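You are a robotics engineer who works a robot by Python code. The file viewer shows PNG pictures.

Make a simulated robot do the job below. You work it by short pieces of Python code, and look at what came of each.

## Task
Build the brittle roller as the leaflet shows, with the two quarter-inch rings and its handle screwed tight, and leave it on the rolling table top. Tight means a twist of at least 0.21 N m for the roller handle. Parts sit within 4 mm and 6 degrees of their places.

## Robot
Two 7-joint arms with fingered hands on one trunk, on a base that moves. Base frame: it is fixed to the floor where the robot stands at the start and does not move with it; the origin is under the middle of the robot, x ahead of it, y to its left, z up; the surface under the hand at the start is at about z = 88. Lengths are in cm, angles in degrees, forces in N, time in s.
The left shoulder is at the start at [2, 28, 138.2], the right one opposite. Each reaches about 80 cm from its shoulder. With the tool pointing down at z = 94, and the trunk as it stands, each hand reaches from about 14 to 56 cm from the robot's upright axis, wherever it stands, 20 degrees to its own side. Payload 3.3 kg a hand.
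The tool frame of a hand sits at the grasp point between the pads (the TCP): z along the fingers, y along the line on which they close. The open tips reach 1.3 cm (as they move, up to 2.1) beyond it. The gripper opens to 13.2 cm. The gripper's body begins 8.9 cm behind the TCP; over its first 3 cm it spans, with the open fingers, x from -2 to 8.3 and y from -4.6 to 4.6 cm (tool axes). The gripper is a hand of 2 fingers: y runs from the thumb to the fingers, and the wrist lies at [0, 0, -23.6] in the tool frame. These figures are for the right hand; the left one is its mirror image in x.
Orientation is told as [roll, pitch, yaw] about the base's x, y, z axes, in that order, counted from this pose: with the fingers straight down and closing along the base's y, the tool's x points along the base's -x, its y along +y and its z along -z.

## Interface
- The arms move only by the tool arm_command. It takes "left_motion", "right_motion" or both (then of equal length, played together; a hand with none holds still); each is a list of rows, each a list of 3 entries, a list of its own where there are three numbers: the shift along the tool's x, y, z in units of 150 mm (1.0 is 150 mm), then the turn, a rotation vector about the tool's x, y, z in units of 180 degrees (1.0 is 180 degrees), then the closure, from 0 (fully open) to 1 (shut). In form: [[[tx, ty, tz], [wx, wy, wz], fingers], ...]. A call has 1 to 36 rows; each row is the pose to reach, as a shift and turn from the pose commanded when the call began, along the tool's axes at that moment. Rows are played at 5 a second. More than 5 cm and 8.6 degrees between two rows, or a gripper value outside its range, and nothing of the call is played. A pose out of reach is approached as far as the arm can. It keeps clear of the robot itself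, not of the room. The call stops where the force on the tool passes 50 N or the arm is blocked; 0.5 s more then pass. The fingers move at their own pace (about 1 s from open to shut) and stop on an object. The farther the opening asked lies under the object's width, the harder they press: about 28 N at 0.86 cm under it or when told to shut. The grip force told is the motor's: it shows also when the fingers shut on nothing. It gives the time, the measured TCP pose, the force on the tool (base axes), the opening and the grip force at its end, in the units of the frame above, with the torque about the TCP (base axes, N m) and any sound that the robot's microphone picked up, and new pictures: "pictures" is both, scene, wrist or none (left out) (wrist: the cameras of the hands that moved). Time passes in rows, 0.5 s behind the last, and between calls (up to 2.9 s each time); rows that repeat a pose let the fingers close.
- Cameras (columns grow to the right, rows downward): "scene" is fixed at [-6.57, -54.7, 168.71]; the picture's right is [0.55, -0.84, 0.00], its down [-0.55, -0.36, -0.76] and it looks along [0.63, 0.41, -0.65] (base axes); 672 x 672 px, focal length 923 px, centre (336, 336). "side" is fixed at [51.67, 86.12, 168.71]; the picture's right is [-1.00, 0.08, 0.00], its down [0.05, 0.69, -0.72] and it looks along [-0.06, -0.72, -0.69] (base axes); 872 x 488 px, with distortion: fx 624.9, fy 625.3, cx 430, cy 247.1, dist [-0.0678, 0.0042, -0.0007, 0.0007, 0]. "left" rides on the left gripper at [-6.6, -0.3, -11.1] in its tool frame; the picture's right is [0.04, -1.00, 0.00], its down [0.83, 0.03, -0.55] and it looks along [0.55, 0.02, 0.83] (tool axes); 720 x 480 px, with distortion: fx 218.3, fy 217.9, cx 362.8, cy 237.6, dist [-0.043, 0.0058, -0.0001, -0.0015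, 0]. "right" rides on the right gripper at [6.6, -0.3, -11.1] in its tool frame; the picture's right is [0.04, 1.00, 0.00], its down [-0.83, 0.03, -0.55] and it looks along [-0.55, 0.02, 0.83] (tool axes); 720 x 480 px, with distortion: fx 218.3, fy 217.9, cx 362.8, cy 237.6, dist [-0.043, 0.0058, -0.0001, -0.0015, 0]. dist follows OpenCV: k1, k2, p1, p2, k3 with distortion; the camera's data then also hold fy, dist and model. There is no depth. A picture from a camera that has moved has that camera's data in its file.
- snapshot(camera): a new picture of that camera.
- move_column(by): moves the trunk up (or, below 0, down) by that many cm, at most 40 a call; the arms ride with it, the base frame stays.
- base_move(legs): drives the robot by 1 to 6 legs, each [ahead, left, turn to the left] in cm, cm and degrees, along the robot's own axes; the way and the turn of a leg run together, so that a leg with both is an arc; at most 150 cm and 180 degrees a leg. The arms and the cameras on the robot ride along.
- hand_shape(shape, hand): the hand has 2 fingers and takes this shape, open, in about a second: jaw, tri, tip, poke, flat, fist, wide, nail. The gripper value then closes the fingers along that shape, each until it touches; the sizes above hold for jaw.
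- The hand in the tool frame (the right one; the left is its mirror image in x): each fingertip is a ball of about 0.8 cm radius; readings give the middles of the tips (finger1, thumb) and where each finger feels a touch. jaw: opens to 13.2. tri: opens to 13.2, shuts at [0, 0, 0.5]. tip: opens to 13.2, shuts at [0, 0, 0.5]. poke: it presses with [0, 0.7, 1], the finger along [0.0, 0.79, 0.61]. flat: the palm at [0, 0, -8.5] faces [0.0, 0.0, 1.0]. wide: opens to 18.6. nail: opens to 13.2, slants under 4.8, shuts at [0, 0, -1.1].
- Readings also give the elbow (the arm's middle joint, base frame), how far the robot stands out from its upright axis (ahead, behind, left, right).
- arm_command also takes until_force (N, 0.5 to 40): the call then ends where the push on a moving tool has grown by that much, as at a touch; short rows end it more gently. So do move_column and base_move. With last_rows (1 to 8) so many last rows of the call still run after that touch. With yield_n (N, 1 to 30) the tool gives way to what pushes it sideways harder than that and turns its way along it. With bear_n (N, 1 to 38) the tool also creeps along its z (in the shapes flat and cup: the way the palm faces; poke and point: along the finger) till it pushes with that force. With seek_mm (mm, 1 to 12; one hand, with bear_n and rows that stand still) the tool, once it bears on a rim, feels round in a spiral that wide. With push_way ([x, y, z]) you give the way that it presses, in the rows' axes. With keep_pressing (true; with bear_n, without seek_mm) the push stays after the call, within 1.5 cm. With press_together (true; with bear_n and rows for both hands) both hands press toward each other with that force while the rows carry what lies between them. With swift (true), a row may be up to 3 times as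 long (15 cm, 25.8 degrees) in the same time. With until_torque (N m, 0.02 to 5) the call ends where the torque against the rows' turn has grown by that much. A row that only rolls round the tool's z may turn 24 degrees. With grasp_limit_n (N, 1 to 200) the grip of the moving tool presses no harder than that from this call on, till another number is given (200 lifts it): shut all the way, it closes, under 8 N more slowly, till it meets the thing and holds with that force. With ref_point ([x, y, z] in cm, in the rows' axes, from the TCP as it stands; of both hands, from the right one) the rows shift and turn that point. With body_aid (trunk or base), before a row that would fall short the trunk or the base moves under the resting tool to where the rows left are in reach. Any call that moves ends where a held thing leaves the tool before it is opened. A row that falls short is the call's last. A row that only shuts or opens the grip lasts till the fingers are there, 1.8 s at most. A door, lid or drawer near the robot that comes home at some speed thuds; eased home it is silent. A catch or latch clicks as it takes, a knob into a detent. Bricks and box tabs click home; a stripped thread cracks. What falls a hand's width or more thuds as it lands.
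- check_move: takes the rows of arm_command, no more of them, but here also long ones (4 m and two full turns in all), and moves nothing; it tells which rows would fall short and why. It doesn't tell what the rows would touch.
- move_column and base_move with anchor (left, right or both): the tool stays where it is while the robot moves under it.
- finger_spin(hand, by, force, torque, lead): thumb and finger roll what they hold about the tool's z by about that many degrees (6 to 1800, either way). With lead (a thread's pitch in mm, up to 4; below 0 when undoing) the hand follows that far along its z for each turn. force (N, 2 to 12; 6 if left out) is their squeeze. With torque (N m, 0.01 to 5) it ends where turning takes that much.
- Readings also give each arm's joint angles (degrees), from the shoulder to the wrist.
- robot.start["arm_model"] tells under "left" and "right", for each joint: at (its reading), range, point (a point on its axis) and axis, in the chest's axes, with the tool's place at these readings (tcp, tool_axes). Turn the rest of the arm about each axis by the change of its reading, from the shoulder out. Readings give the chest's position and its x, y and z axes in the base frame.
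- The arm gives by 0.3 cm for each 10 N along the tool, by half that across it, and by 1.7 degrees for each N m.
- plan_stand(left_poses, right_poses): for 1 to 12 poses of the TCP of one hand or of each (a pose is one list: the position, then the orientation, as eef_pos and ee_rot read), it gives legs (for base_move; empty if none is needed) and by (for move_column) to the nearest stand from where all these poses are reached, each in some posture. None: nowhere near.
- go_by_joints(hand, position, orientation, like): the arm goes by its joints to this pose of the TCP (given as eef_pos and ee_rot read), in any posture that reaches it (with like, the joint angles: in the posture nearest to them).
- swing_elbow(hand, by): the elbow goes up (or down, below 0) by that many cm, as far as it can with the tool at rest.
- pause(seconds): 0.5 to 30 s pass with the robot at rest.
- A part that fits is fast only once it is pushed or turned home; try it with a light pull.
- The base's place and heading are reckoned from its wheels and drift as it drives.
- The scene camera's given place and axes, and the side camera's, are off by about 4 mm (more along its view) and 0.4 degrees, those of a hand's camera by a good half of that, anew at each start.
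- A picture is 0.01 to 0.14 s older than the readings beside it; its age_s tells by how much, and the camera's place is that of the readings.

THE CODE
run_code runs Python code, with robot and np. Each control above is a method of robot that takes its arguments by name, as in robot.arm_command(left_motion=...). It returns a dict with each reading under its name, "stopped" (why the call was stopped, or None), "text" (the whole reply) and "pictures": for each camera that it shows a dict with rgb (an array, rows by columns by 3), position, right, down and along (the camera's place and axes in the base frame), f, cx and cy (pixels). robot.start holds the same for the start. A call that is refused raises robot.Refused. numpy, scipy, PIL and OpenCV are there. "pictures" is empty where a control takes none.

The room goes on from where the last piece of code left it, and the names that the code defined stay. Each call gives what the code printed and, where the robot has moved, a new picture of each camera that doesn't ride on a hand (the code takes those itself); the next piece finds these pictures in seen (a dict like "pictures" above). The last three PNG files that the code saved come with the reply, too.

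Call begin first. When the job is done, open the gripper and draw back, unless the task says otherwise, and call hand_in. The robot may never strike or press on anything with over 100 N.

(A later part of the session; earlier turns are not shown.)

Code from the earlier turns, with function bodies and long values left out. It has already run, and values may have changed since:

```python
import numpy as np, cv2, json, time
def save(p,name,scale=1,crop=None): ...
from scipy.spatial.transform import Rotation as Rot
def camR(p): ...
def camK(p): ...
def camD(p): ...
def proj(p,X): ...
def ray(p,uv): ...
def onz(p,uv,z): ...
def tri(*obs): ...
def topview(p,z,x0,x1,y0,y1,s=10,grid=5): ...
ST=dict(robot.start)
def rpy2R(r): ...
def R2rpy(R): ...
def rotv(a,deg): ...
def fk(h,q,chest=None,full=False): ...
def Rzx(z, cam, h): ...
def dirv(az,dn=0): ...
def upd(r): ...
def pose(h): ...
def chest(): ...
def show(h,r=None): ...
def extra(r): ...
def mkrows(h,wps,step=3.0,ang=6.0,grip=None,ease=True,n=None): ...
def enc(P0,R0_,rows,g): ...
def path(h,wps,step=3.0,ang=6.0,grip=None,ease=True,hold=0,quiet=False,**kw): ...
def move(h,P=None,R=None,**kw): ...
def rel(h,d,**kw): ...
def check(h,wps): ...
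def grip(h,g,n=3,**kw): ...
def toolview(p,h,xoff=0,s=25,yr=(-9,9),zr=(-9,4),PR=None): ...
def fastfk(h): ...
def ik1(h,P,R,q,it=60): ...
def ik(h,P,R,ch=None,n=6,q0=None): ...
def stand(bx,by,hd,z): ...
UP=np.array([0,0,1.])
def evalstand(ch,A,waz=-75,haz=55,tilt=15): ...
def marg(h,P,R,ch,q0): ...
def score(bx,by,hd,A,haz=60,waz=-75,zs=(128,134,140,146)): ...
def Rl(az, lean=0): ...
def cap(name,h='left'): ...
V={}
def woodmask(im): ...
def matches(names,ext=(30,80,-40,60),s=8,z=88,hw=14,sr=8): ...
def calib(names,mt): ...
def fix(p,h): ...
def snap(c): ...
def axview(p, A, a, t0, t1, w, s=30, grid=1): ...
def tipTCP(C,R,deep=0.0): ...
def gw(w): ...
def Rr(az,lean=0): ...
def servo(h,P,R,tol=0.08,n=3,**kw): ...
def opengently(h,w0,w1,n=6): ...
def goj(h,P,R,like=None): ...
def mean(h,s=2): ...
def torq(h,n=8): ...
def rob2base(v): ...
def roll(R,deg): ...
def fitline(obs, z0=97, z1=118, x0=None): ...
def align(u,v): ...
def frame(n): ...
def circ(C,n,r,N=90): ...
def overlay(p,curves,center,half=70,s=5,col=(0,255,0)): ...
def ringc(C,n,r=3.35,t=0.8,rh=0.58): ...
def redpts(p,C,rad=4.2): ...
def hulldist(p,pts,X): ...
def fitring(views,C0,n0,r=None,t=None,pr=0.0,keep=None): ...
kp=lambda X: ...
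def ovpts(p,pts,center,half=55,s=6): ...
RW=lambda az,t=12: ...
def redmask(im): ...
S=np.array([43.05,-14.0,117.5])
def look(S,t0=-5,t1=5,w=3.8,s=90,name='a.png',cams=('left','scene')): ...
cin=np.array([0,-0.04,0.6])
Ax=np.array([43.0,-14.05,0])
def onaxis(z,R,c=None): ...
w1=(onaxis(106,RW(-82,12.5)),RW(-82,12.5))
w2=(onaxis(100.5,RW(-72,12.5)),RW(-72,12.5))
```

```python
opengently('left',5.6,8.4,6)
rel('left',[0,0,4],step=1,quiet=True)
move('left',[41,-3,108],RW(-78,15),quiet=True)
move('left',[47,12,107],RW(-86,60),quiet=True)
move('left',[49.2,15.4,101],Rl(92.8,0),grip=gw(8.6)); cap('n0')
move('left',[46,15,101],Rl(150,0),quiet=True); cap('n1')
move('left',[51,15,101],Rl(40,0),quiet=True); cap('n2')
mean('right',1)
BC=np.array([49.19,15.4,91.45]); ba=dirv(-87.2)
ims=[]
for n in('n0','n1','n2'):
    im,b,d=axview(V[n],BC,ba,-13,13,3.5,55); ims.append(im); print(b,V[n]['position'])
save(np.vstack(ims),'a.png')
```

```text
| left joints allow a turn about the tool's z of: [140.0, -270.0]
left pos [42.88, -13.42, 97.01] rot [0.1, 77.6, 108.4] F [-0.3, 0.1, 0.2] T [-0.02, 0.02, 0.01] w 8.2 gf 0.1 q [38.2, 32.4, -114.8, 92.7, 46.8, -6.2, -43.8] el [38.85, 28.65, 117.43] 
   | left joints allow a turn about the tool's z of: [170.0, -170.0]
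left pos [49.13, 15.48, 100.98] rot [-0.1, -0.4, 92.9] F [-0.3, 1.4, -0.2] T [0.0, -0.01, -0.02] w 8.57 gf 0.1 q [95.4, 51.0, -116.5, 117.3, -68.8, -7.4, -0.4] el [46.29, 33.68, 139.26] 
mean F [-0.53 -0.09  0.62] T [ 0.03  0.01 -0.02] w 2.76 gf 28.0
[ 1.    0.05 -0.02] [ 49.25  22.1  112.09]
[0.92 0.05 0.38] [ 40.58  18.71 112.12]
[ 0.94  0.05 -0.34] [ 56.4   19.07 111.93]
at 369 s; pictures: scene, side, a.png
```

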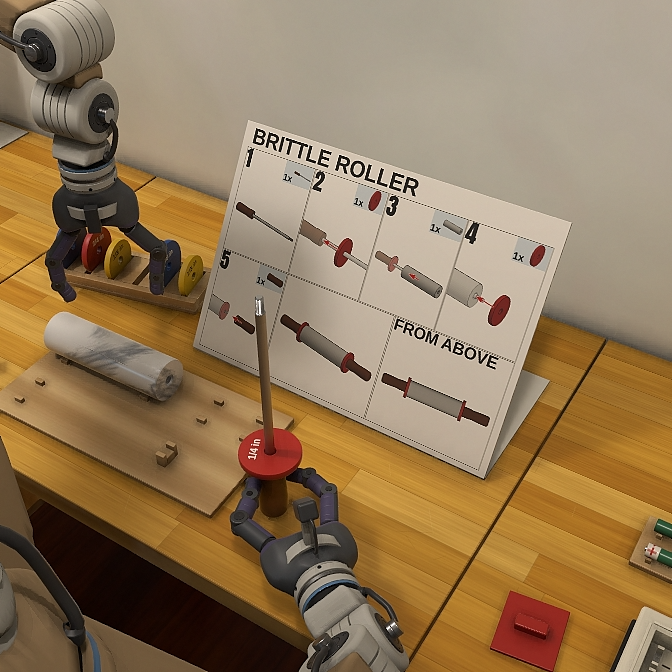

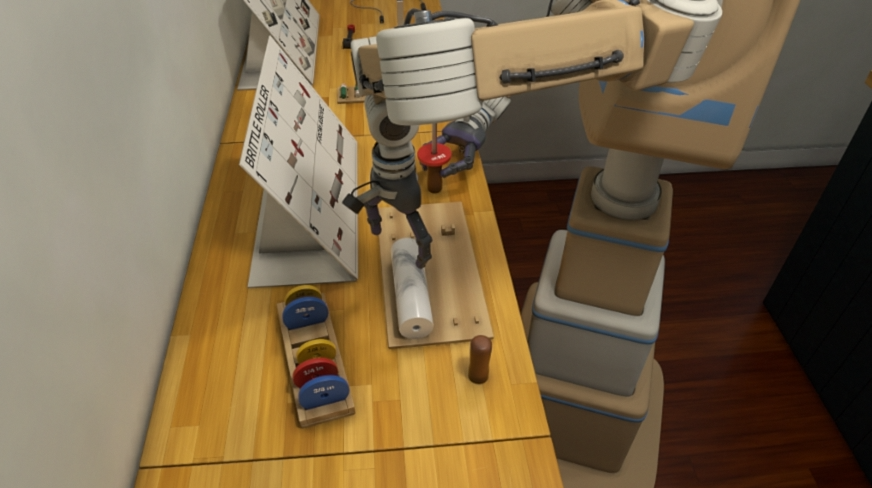

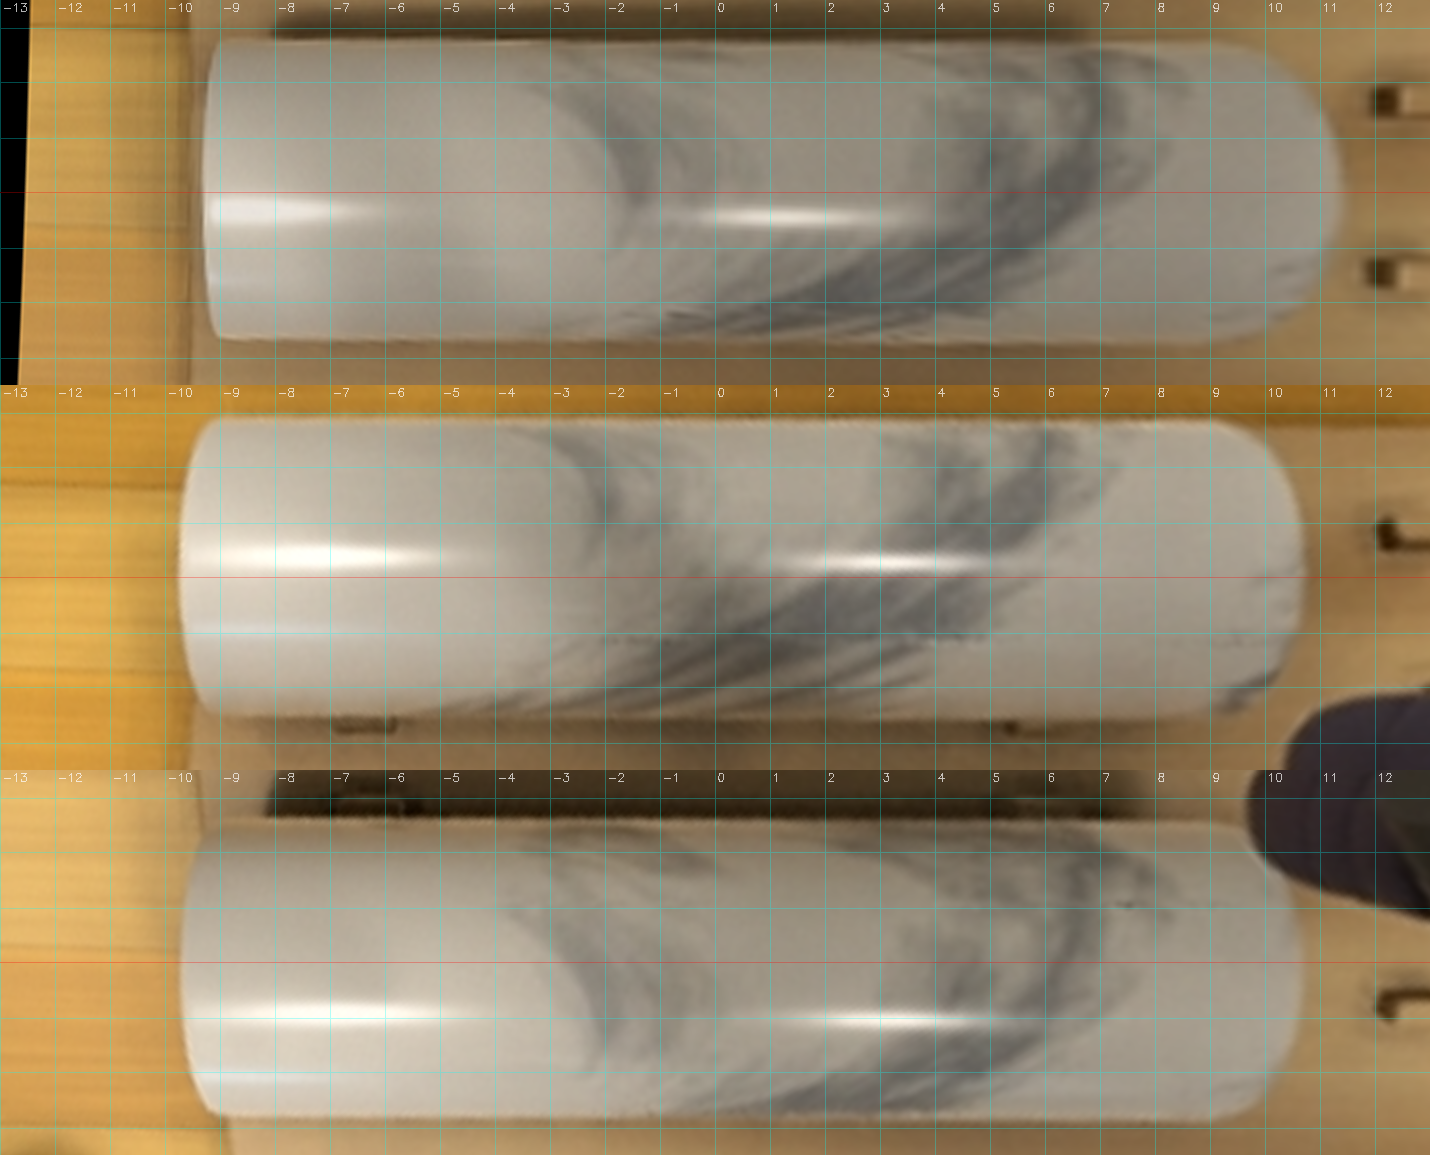

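```python
rel('right',[0,0,-0.12],step=0.06,ease=False,quiet=True); mean('right',1)
BC=np.array([49.19,15.45,91.65]); ba=dirv(-87.45); Rb=Rl(92.55,15); Pb=tipTCP(BC+ba*0.1,Rb,0.2)
move('left',Pb+[0,0,9],Rb,grip=gw(7.6),quiet=True)
move('left',Pb+[0,0,1.5],Rb,step=1.5,quiet=True); move('left',Pb,Rb,step=0.6,until_force=4)
p=cap('n3'); im0,b,d=axview(p,BC,ba,-13,13,4.5,55)
grip('left',gw(5.8),2); grip('left',1.0,4,grasp_limit_n=200)
p=cap('n4'); im1,b,d=axview(p,BC,ba,-13,13,4.5,55)
save(np.vstack([im0,im1]),'a.png')
```

```text
mean F [-0.92 -0.47  4.65] T [ 0.03 -0.03 -0.01] w 2.76 gf 27.5
   | left joints allow a turn about the tool's z of: [180.0, -170.0]
left pos [49.26, 15.38, 92.06] rot [-0.3, -15.0, 92.5] F [-0.1, 0.4, 0.0] T [0.01, -0.01, 0.02] w 7.66 gf 0.1 q [84.5, 28.4, -126.6, 95.5, -66.4, -8.4, 2.9] el [48.81, 22.87, 134.37] 
   | left joints allow a turn about the tool's z of: [180.0, -170.0]
left pos [49.25, 15.38, 92.11] rot [-0.1, -15.3, 92.4] F [-0.3, -0.7, 0.2] T [0.02, 0.01, 0.02] w 5.82 gf 0.1 q [84.6, 28.3, -126.6, 95.2, -66.6, -7.9, 2.8] el [48.66, 23.11, 134.57] 
   tips [[-0.02, 3.74, 0.47], [-0.04, -3.65, 0.41]]
   | left joints allow a turn about the tool's z of: [180.0, -170.0]
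left pos [49.26, 15.39, 92.09] rot [0.0, -15.3, 92.3] F [0.5, 0.0, -0.5] T [0.0, 0.06, 0.02] w 4.85 gf 27.2 q [84.5, 28.3, -126.6, 95.1, -66.6, -7.8, 2.7] el [48.66, 23.11, 134.57] 
   tips [[0.08, 3.12, 0.52], [-0.02, -3.1, 0.39]]
at 380 s; pictures: scene, side, a.png
```

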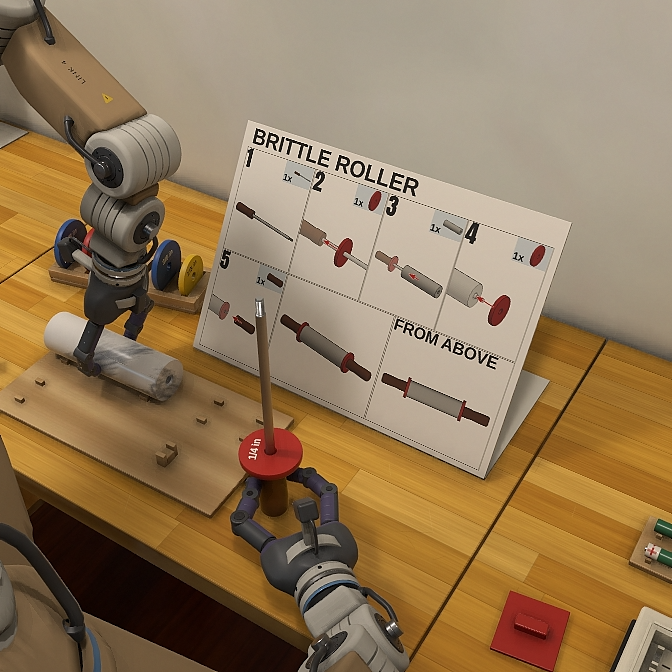

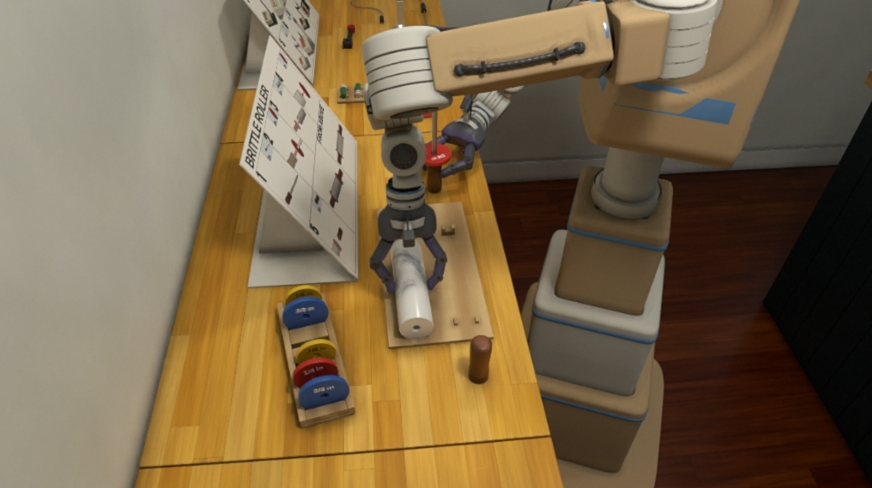

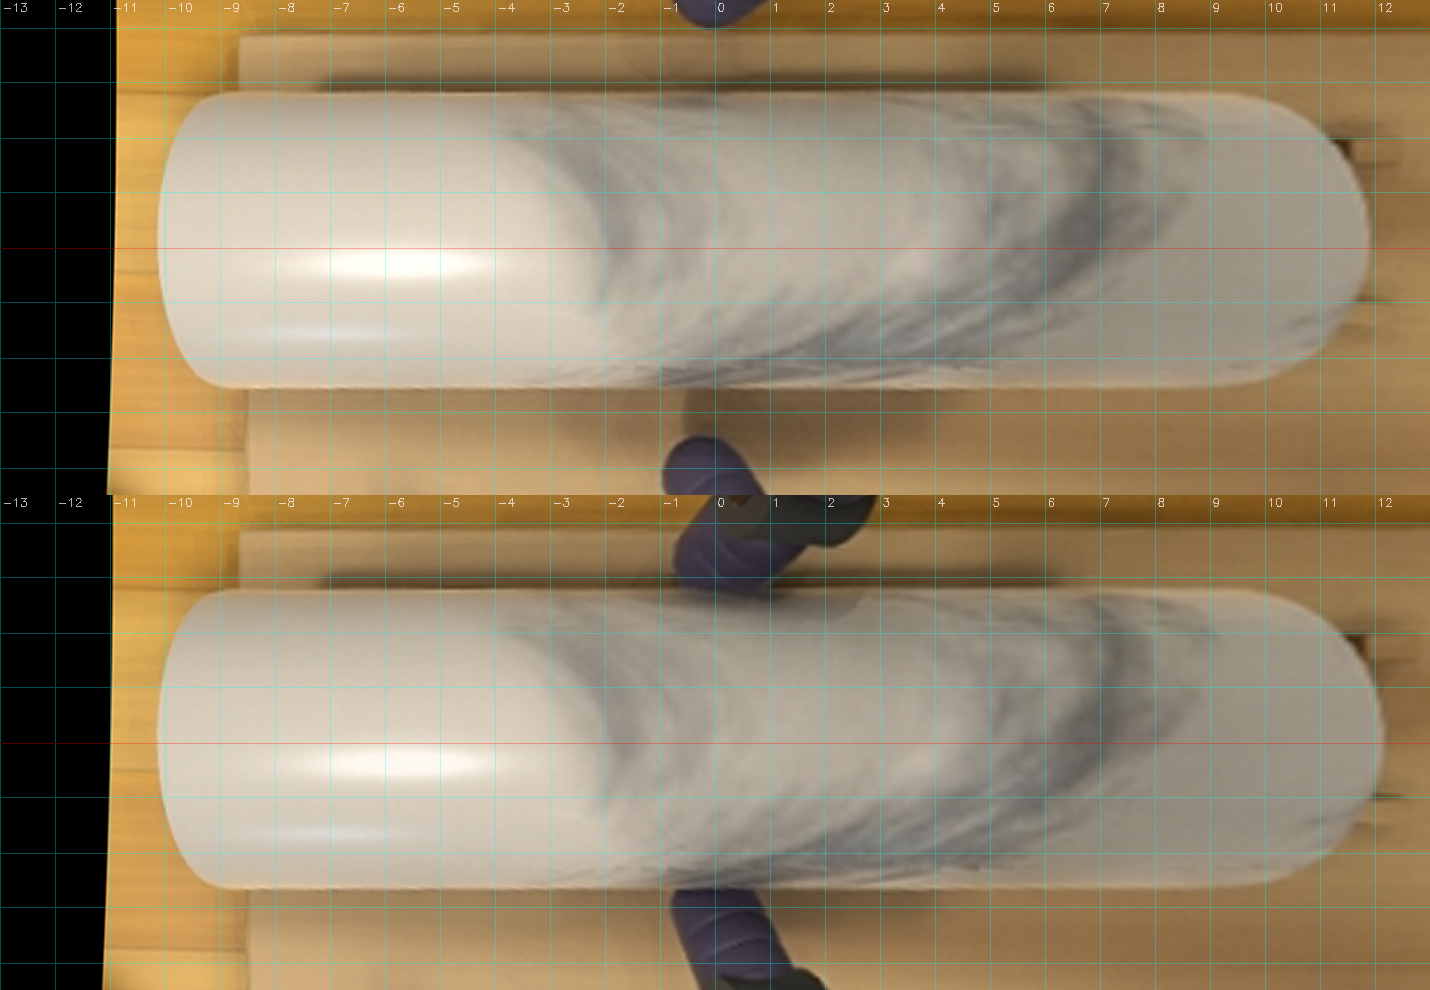

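```python
rel('left',[0,0,1.8],step=0.3); mean('left',1); cap('n5')
torq('left',6); mean('left',2); cap('n6'); print(ST['left_fingertips'])
save(np.hstack([V[n]['rgb'][0:400,280:440] for n in('n4','n5','n6')]),'a.png',2.5)
```

```text
| left joints allow a turn about the tool's z of: [180.0, -170.0]
left pos [49.36, 15.42, 93.9] rot [-0.1, -15.2, 92.5] F [0.1, -0.3, -10.9] T [-0.04, -0.05, 0.02] w 4.74 gf 27.4 q [87.2, 29.6, -125.6, 98.7, -68.9, -7.1, 4.3] el [48.66, 23.49, 135.66] 
mean F [  0.25  -0.07 -10.16] T [-0.04 -0.01 -0.01] w 4.74 gf 28.5
torque [ 0.    0.   -0.01] [0.02 0.02 0.02]
mean F [  0.03   0.18 -10.34] T [ 0.   -0.01 -0.03] w 4.74 gf 28.0
[[0.08, 3.12, 0.52], [-0.02, -3.1, 0.39]]
at 388 s; pictures: scene, side, a.png
```

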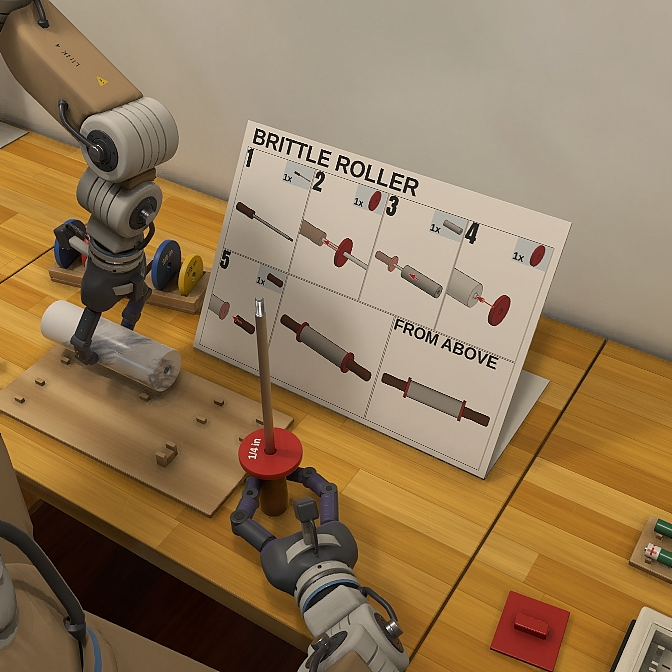

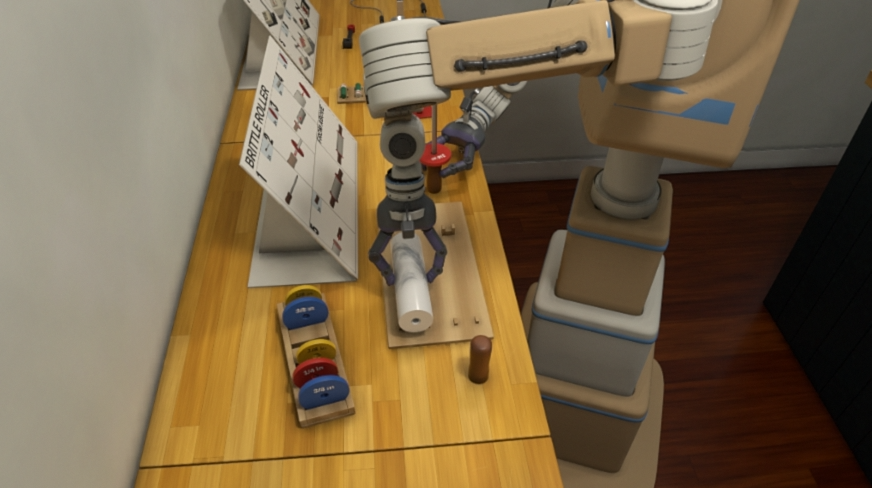

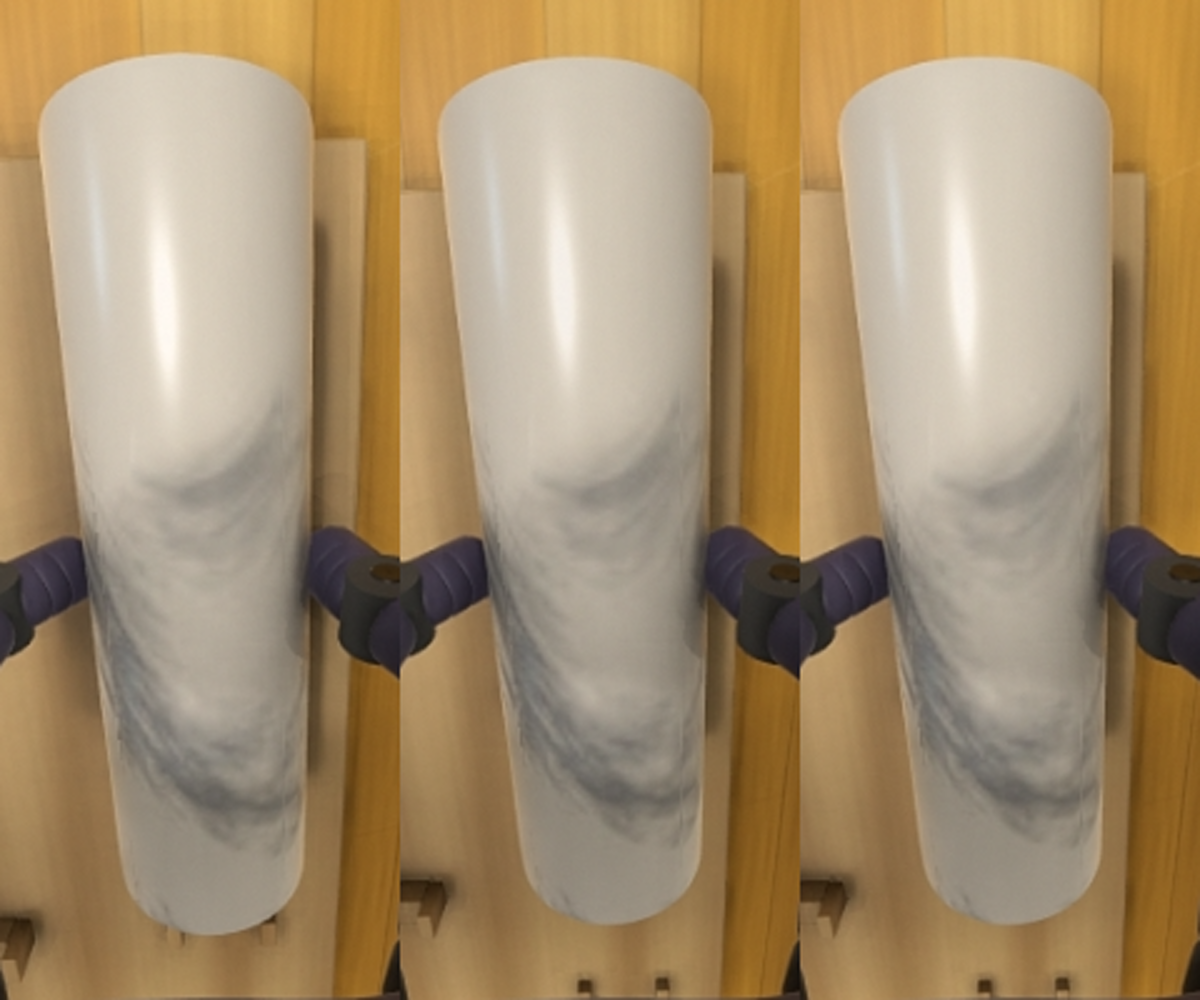

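```python
wps=[([49,13,102],Rb),([47,4,104],RW(-90,15))]
r=check('left',wps+[([44,-5,128.5],RW(-97,15)),([43,-13.5,128.5],RW(-95,15)),([43,-13.5,106],RW(-90,15))])
move('left',*wps[0],step=1.5)
move('left',*wps[1],step=1.5,ang=3)
mean('left',1); cap('n7'); V['n8']=snap('scene')
save(np.hstack([V[n]['rgb'][0:400,280:440] for n in('n6','n7')]),'a.png',2.5)
```

```text
18 every row is in reach
left fingertips at the last pose, as now bent (base frame): [[39.6, -14.0, 105.7], [45.9, -13.9, 105.8]]
   | left joints allow a turn about the tool's z of: [190.0, -160.0]
left pos [48.99, 12.9, 101.96] rot [-0.1, -15.2, 92.5] F [1.5, -1.2, -9.2] T [-0.02, -0.02, -0.02] w 4.74 gf 28.1 q [100.3, 27.7, -123.6, 108.7, -74.7, 2.9, 12.8] el [48.85, 22.18, 141.68] 
   | left joints allow a turn about the tool's z of: [140.0, -210.0]
   | left joints allow a turn about the tool's z of: [140.0, -210.0]
left pos [46.9, 4.09, 103.91] rot [-0.2, 75.0, 89.9] F [-0.2, 0.2, -9.6] T [0.08, -0.02, 0.01] w 4.67 gf 28.0 q [60.7, 68.4, -123.0, 102.9, 25.3, 30.1, -36.8] el [39.28, 42.1, 130.78] 
mean F [ -0.07   0.23 -10.49] T [0.1  0.02 0.  ] w 4.67 gf 27.7
at 401 s; pictures: scene, side, a.png
```

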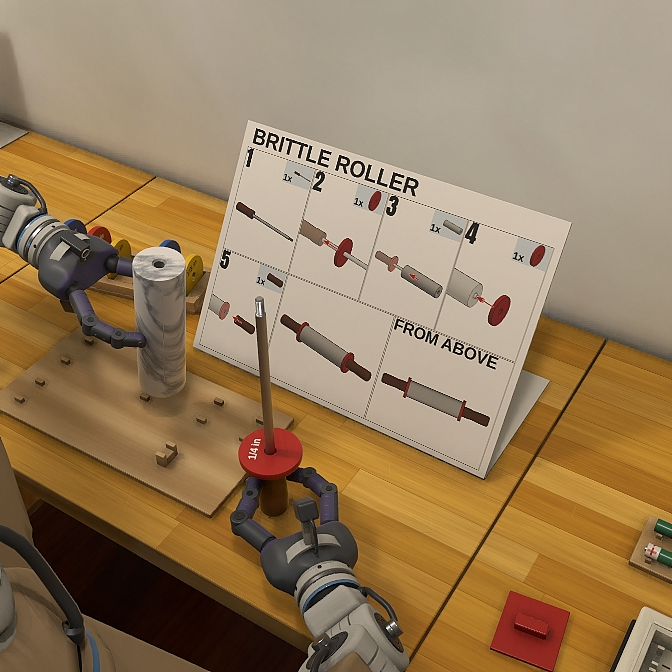

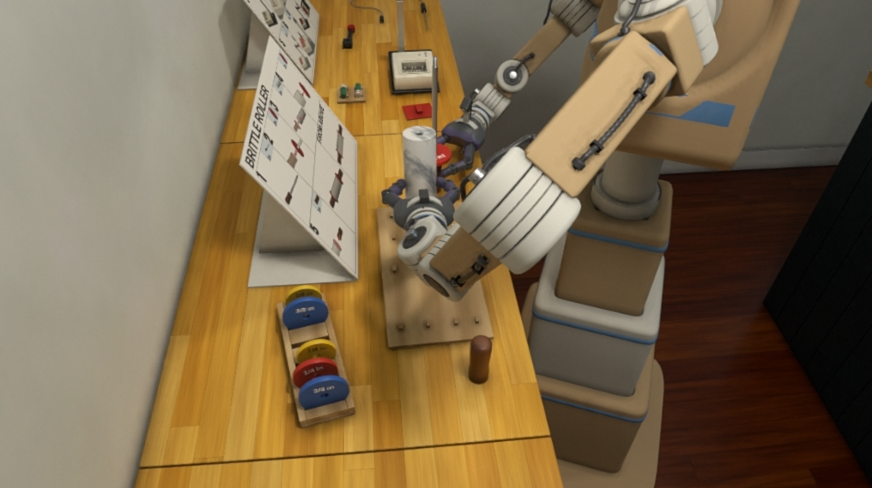

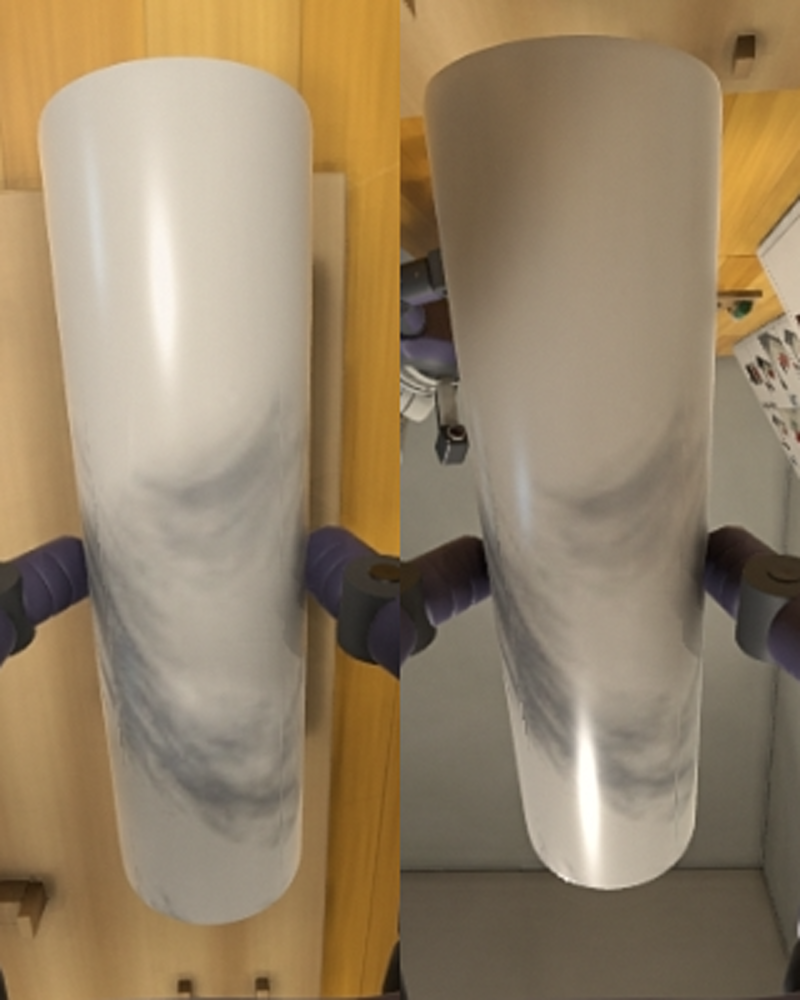

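```python
def cylc(C,u,r=2.66,L=17.8): u=np.array(u); return [circ(C+u*L/2,u,r,60),circ(C-u*L/2,u,r,60),circ(C+u*L/2,u,0.58,16)]
P_,R_=pose('left'); C0=P_+R_[:,2]*0.8
cap('n9'); V['n10']=snap('scene')
ims=[np.ascontiguousarray(np.rot90(axview(V[n],C0,UP,-13,13,4.5,36)[0])) for n in('n7','n9','n8','n10')]; save(np.hstack(ims),'a.png')
print(C0,[axview(V[n],C0,UP,-1,1,1,5)[1] for n in('n9','n10')])
save(topview(V['n0'],88.7,34,57,-12,28,25,1),'b.png')
```

```text
[ 46.9    3.31 103.71] [array([ 1.  , -0.03,  0.  ]), array([-0.74,  0.68,  0.  ])]
at 401 s; pictures: a.png, b.png
```

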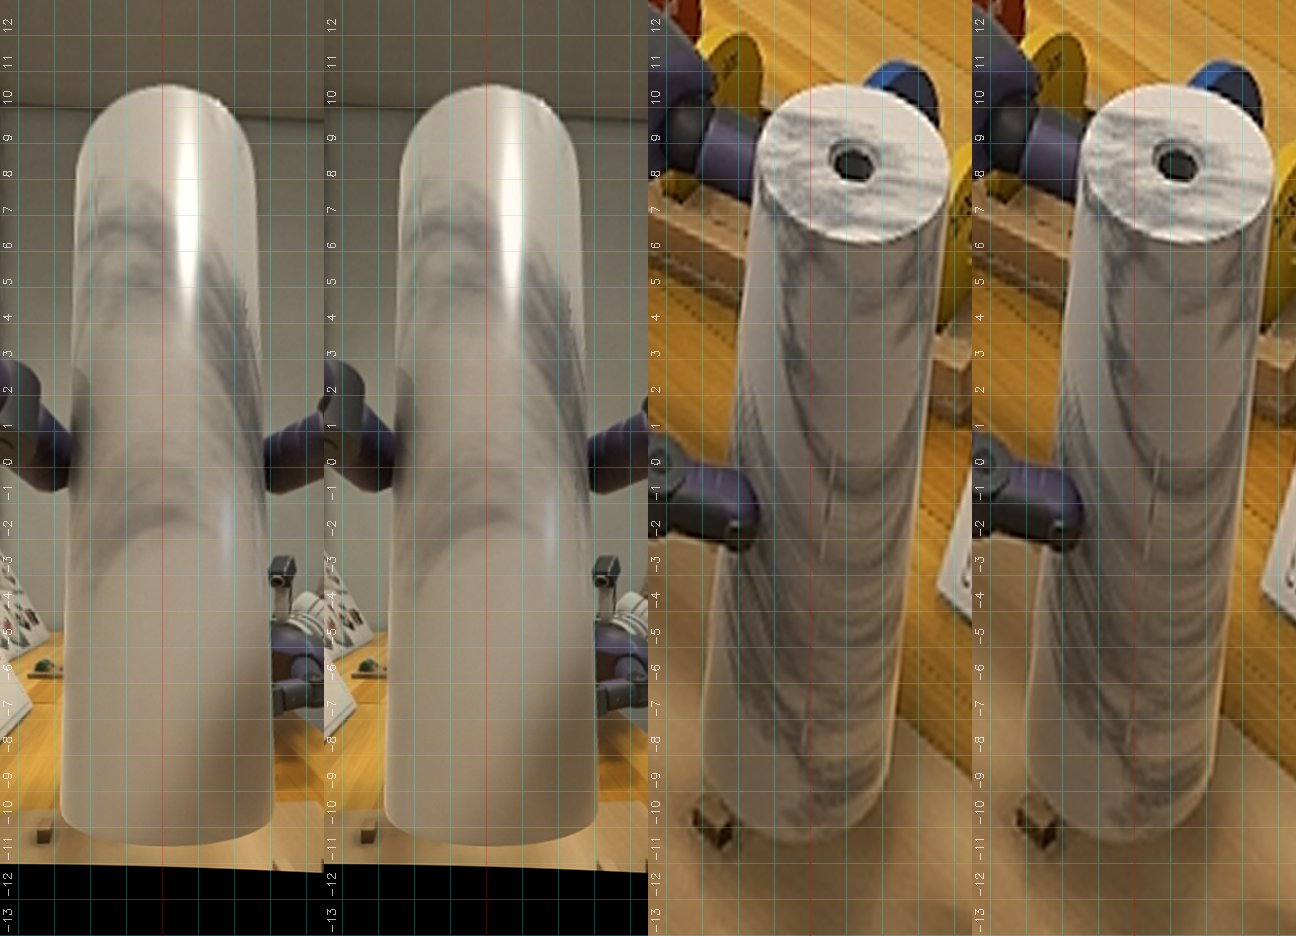

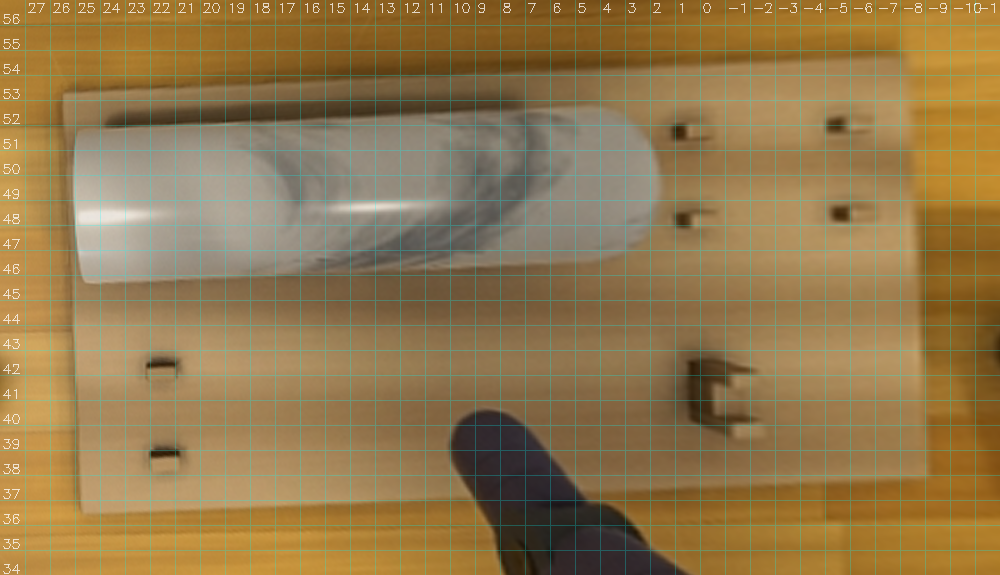

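```python
B0=np.array([45.2,4.7,88.7]); Rn=RW(-100,7)
move('left',B0+[0,0,10.6]-Rn[:,2]*0.8,Rn,step=0.8,ang=1.5)
def two(C,t0=-12,t1=12,w=4,s=40,name='a.png'):
    cap('last_left'); V['last_scene']=snap('scene'); ims=[]
    for n in('last_left','last_scene'):
        im,b,d=axview(V[n],C,UP,t0,t1,w,s); ims.append(np.ascontiguousarray(np.rot90(im))); print(n,b)
    save(np.hstack(ims),name)
two(B0+[0,0,10.5]); mean('left',1)
```

```text
| left joints allow a turn about the tool's z of: [170.0, -280.0]
left pos [45.34, 5.44, 99.63] rot [-0.6, 83.2, 79.3] F [0.7, 0.6, -10.1] T [0.08, -0.02, 0.03] w 4.67 gf 28.0 q [43.4, 56.0, -113.8, 74.9, 39.2, 55.0, -29.0] el [39.33, 38.53, 124.24] 
last_left [ 0.98 -0.22  0.  ]
last_scene [-0.75  0.66  0.  ]
mean F [  0.    -0.02 -10.4 ] T [ 0.09 -0.01 -0.02] w 4.67 gf 27.4
at 405 s; pictures: scene, side, a.png
```

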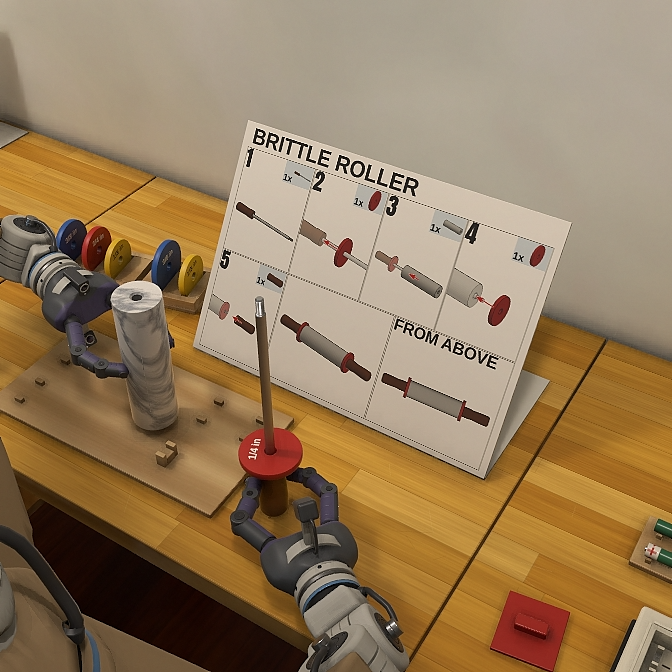

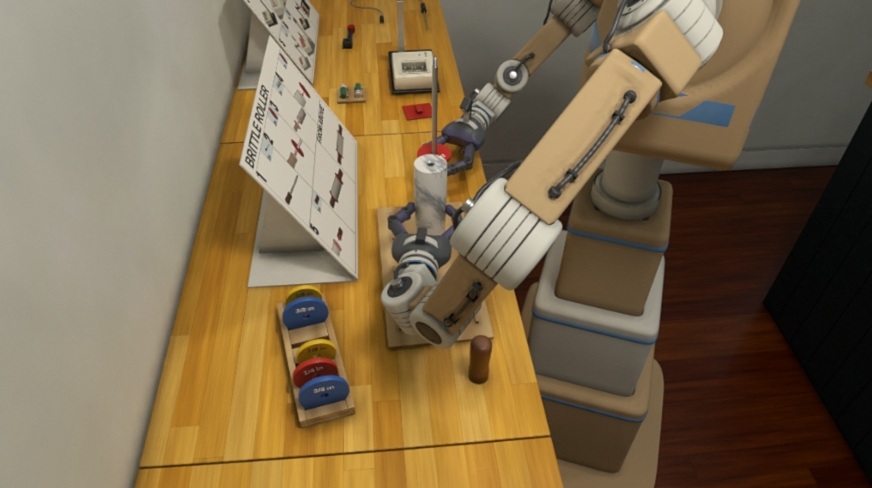

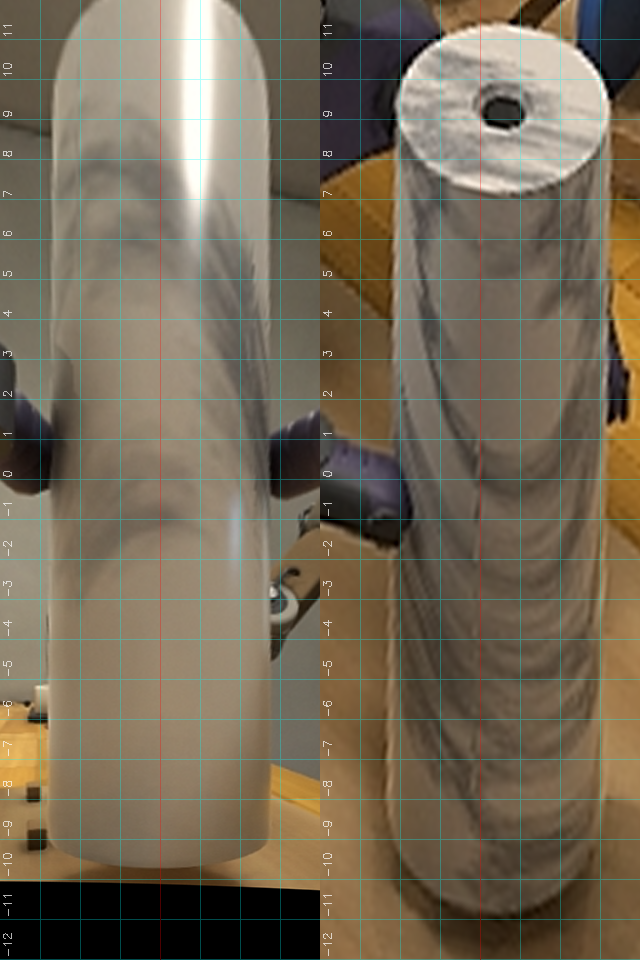

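```python
r=rel('left',[0,0,-2.4],step=0.12,until_force=7,ease=False)
F,T=mean('left',1)
for i in range(4):
    if F[2]>-2.5: break
    rel('left',[0,0,-0.1],step=0.1,ease=False,quiet=True); F,T=mean('left',1)
show('left')
two(B0+[0,0,8.9])
```

```text
| left joints allow a turn about the tool's z of: [170.0, -280.0]
   | stopped in row 16 (left hand): the force on the tool changed by as much as was asked; the commanded pose now lies on the row's line, as far along as the tool got
left pos [45.39, 5.42, 98.07] rot [0.2, 83.3, 80.1] F [0.6, 1.4, -5.6] T [0.08, -0.02, -0.01] w 4.67 gf 28.2 q [39.7, 53.3, -110.8, 69.9, 40.2, 56.8, -28.1] el [38.93, 37.51, 122.54] STOPPED: stopped in row 16 (left hand): the force on the tool changed by as much as was asked; the commanded pose now lies on the row's line, as far along as the tool got
mean F [-0.19  1.19 -6.46] T [0.08 0.   0.01] w 4.67 gf 28.2
mean F [-0.06  1.31 -5.46] T [ 0.08 -0.06 -0.01] w 4.67 gf 28.4
mean F [-1.25  0.14 -3.88] T [ 0.    0.   -0.04] w 4.67 gf 27.5
mean F [-1.11 -1.64  0.94] T [-0.01 -0.03 -0.01] w 4.67 gf 28.1
left pos [45.39, 5.44, 97.88] rot [-0.6, 83.4, 79.3] F [-0.4, -1.6, 2.2] T [-0.01, -0.03, -0.01] w 4.67 gf 28.1 q [39.0, 52.9, -110.1, 68.9, 40.5, 57.5, -27.9] el [38.75, 37.36, 122.75] 
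last_left [ 0.98 -0.2   0.  ]
last_scene [-0.75  0.66  0.  ]
at 414 s; pictures: scene, side, a.png
```

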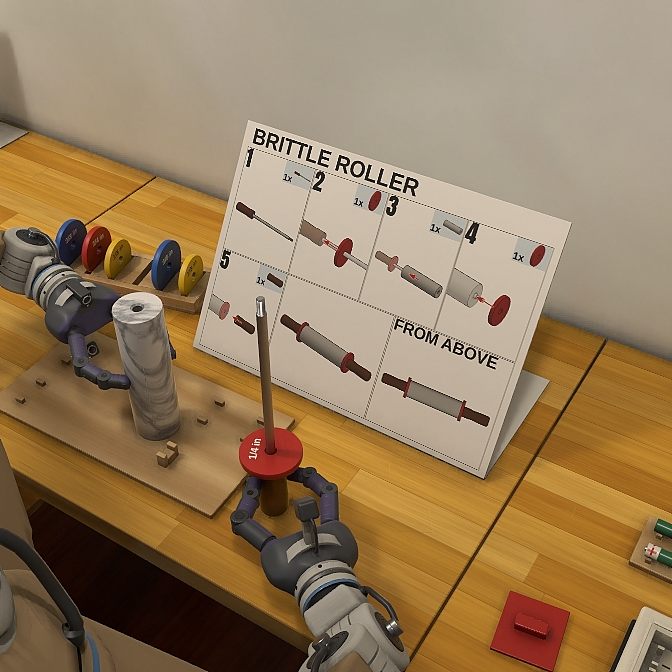

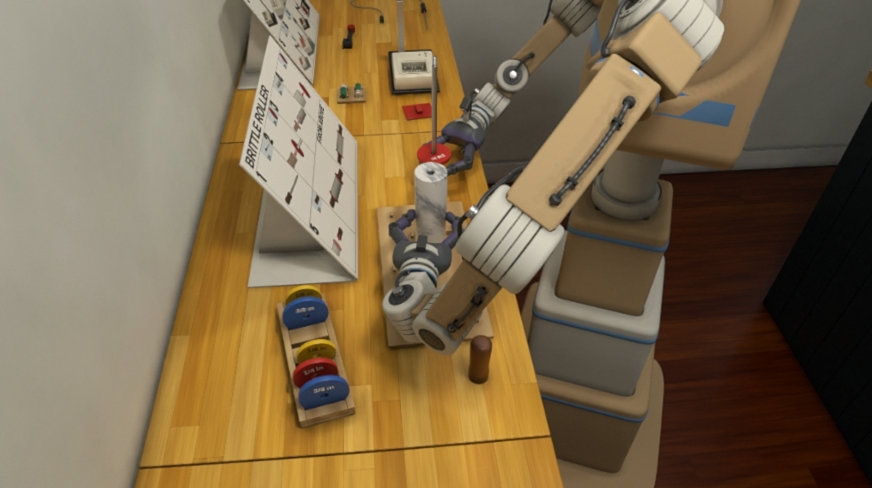

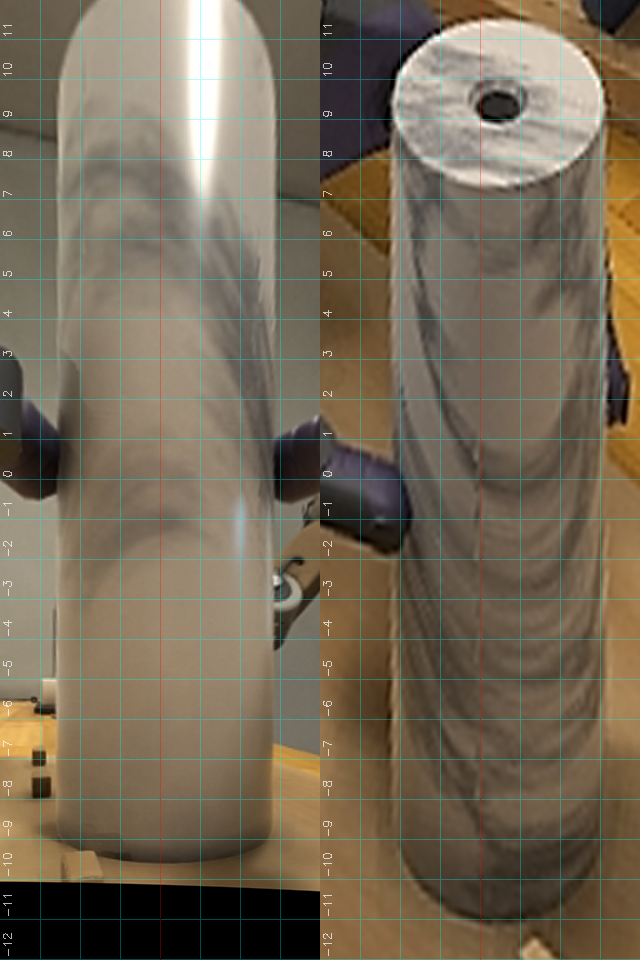

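```python
opengently('left',4.2,8.5,7)
MT={}
for h in('left','right'):
    ps=[p for p in V.values() if p.get('hand')==h and p.get('fixed')]
    t=np.mean([p['R'].T@(p['position']-p['P']) for p in ps],0); Rm=Rot.from_matrix([p['R'].T@camR(p).T for p in ps]).mean().as_matrix(); MT[h]=(t,Rm); print(h,len(ps),t)
def inhand(p):
    t,Rm=MT[p['hand']]; q=dict(p); q['position']=t; q['right'],q['down'],q['along']=Rm.T; return q
def viahand(p):
    # camera pose from the mean of the TCP reading and the picture's own pose
    t,Rm=MT[p['hand']]; q=dict(p); q['position']=(p['position']+p['P']+p['R']@t)/2
    q['right'],q['down'],q['along']=Rot.from_matrix([camR(p).T,p['R']@Rm]).mean().as_matrix().T; return q
def edges(p,C,u,ts,r,win=0.6,dt=0.5):
    # lateral offsets of the two outline edges of a cylinder, at the stations ts
    out=[]; s=50
    for t in ts:
        im,b,d=axview(p,C,u,t-dt,t+dt,r+win+0.3,s,0); g=cv2.GaussianBlur(im.astype(np.float32),(0,0),1).mean(1); ws=np.arange(r+win+0.3,-(r+win+0.3),-1/s)[:len(g)]
        gr=np.linalg.norm(np.gradient(g,axis=0),axis=1); e=[]
        for sg in(1,-1):
            m=abs(ws-sg*r)<win; i=np.argmax(gr*m); k=slice(max(i-4,0),i+5); e.append((ws[k]*gr[k]**2).sum()/(gr[k]**2).sum())
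        out.append((t,e[0],e[1]))
    return np.array(out),b,d
Bc=np.array([45.15,4.55,97.7])
move('left',Bc+[0,0,4]-RW(-100,20)[:,2]*0.5,RW(-100,20),step=1.2,quiet=True); cap('o0')
move('left',Bc+[0,0,6]-RW(-65,20)[:,2]*0.5,RW(-65,20),step=1.2,quiet=True); cap('o1')
move('left',Bc+[0,0,6]-RW(-125,20)[:,2]*0.5,RW(-125,20),step=1.2,quiet=True); cap('o2')
rowsA=[];rhs=[]
for n in('o0','o1','o2'):
    q=viahand(V[n]); e,b,d=edges(q,Bc,UP,[-4,-2,0,2,7.5],2.72); D=np.linalg.norm((q['position']-Bc)[:2]); print(n,'mid',(e[:,1]+e[:,2])/2,'half',(e[:,1]-e[:,2])/2,'D',D)
    rowsA.append(b[:2]); rhs.append(np.median((e[:,1]+e[:,2])/2))
dx=np.linalg.lstsq(np.array(rowsA),np.array(rhs),rcond=None)[0]; print('axis',Bc[:2]+dx,np.array(rowsA)@dx-rhs)
save(np.hstack([np.ascontiguousarray(np.rot90(axview(viahand(V[n]),Bc,UP,-11,13,4,36)[0])) for n in('o0','o1','o2')]),'a.png')
```

```text
| left joints allow a turn about the tool's z of: [170.0, -280.0]
left pos [45.37, 5.56, 97.84] rot [-0.3, 83.4, 79.5] F [0.6, -0.1, 0.0] T [0.01, 0.03, -0.02] w 8.26 gf 0.1 q [39.1, 53.1, -110.2, 69.2, 40.4, 57.3, -28.0] el [38.72, 37.36, 122.61] 
left 53 [ -6.66  -0.43 -10.98]
right 15 [  6.51  -0.1  -11.25]
o0 mid [ 0.08  0.2  -0.01 -0.05 -0.13] half [2.8  2.52 2.72 2.77 2.69] D 12.88420164511693
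o1 mid [0.13 0.08 0.06 0.04 0.03] half [2.73 2.75 2.71 2.72 2.69] D 13.062121805179917
o2 mid [-0.12  0.07 -0.   -0.02 -0.09] half [2.62 2.66 2.73 2.74 2.69] D 12.966853521884776
axis [45.17  4.63] [ 0.02 -0.01 -0.01]
at 424 s; pictures: scene, side, a.png
```

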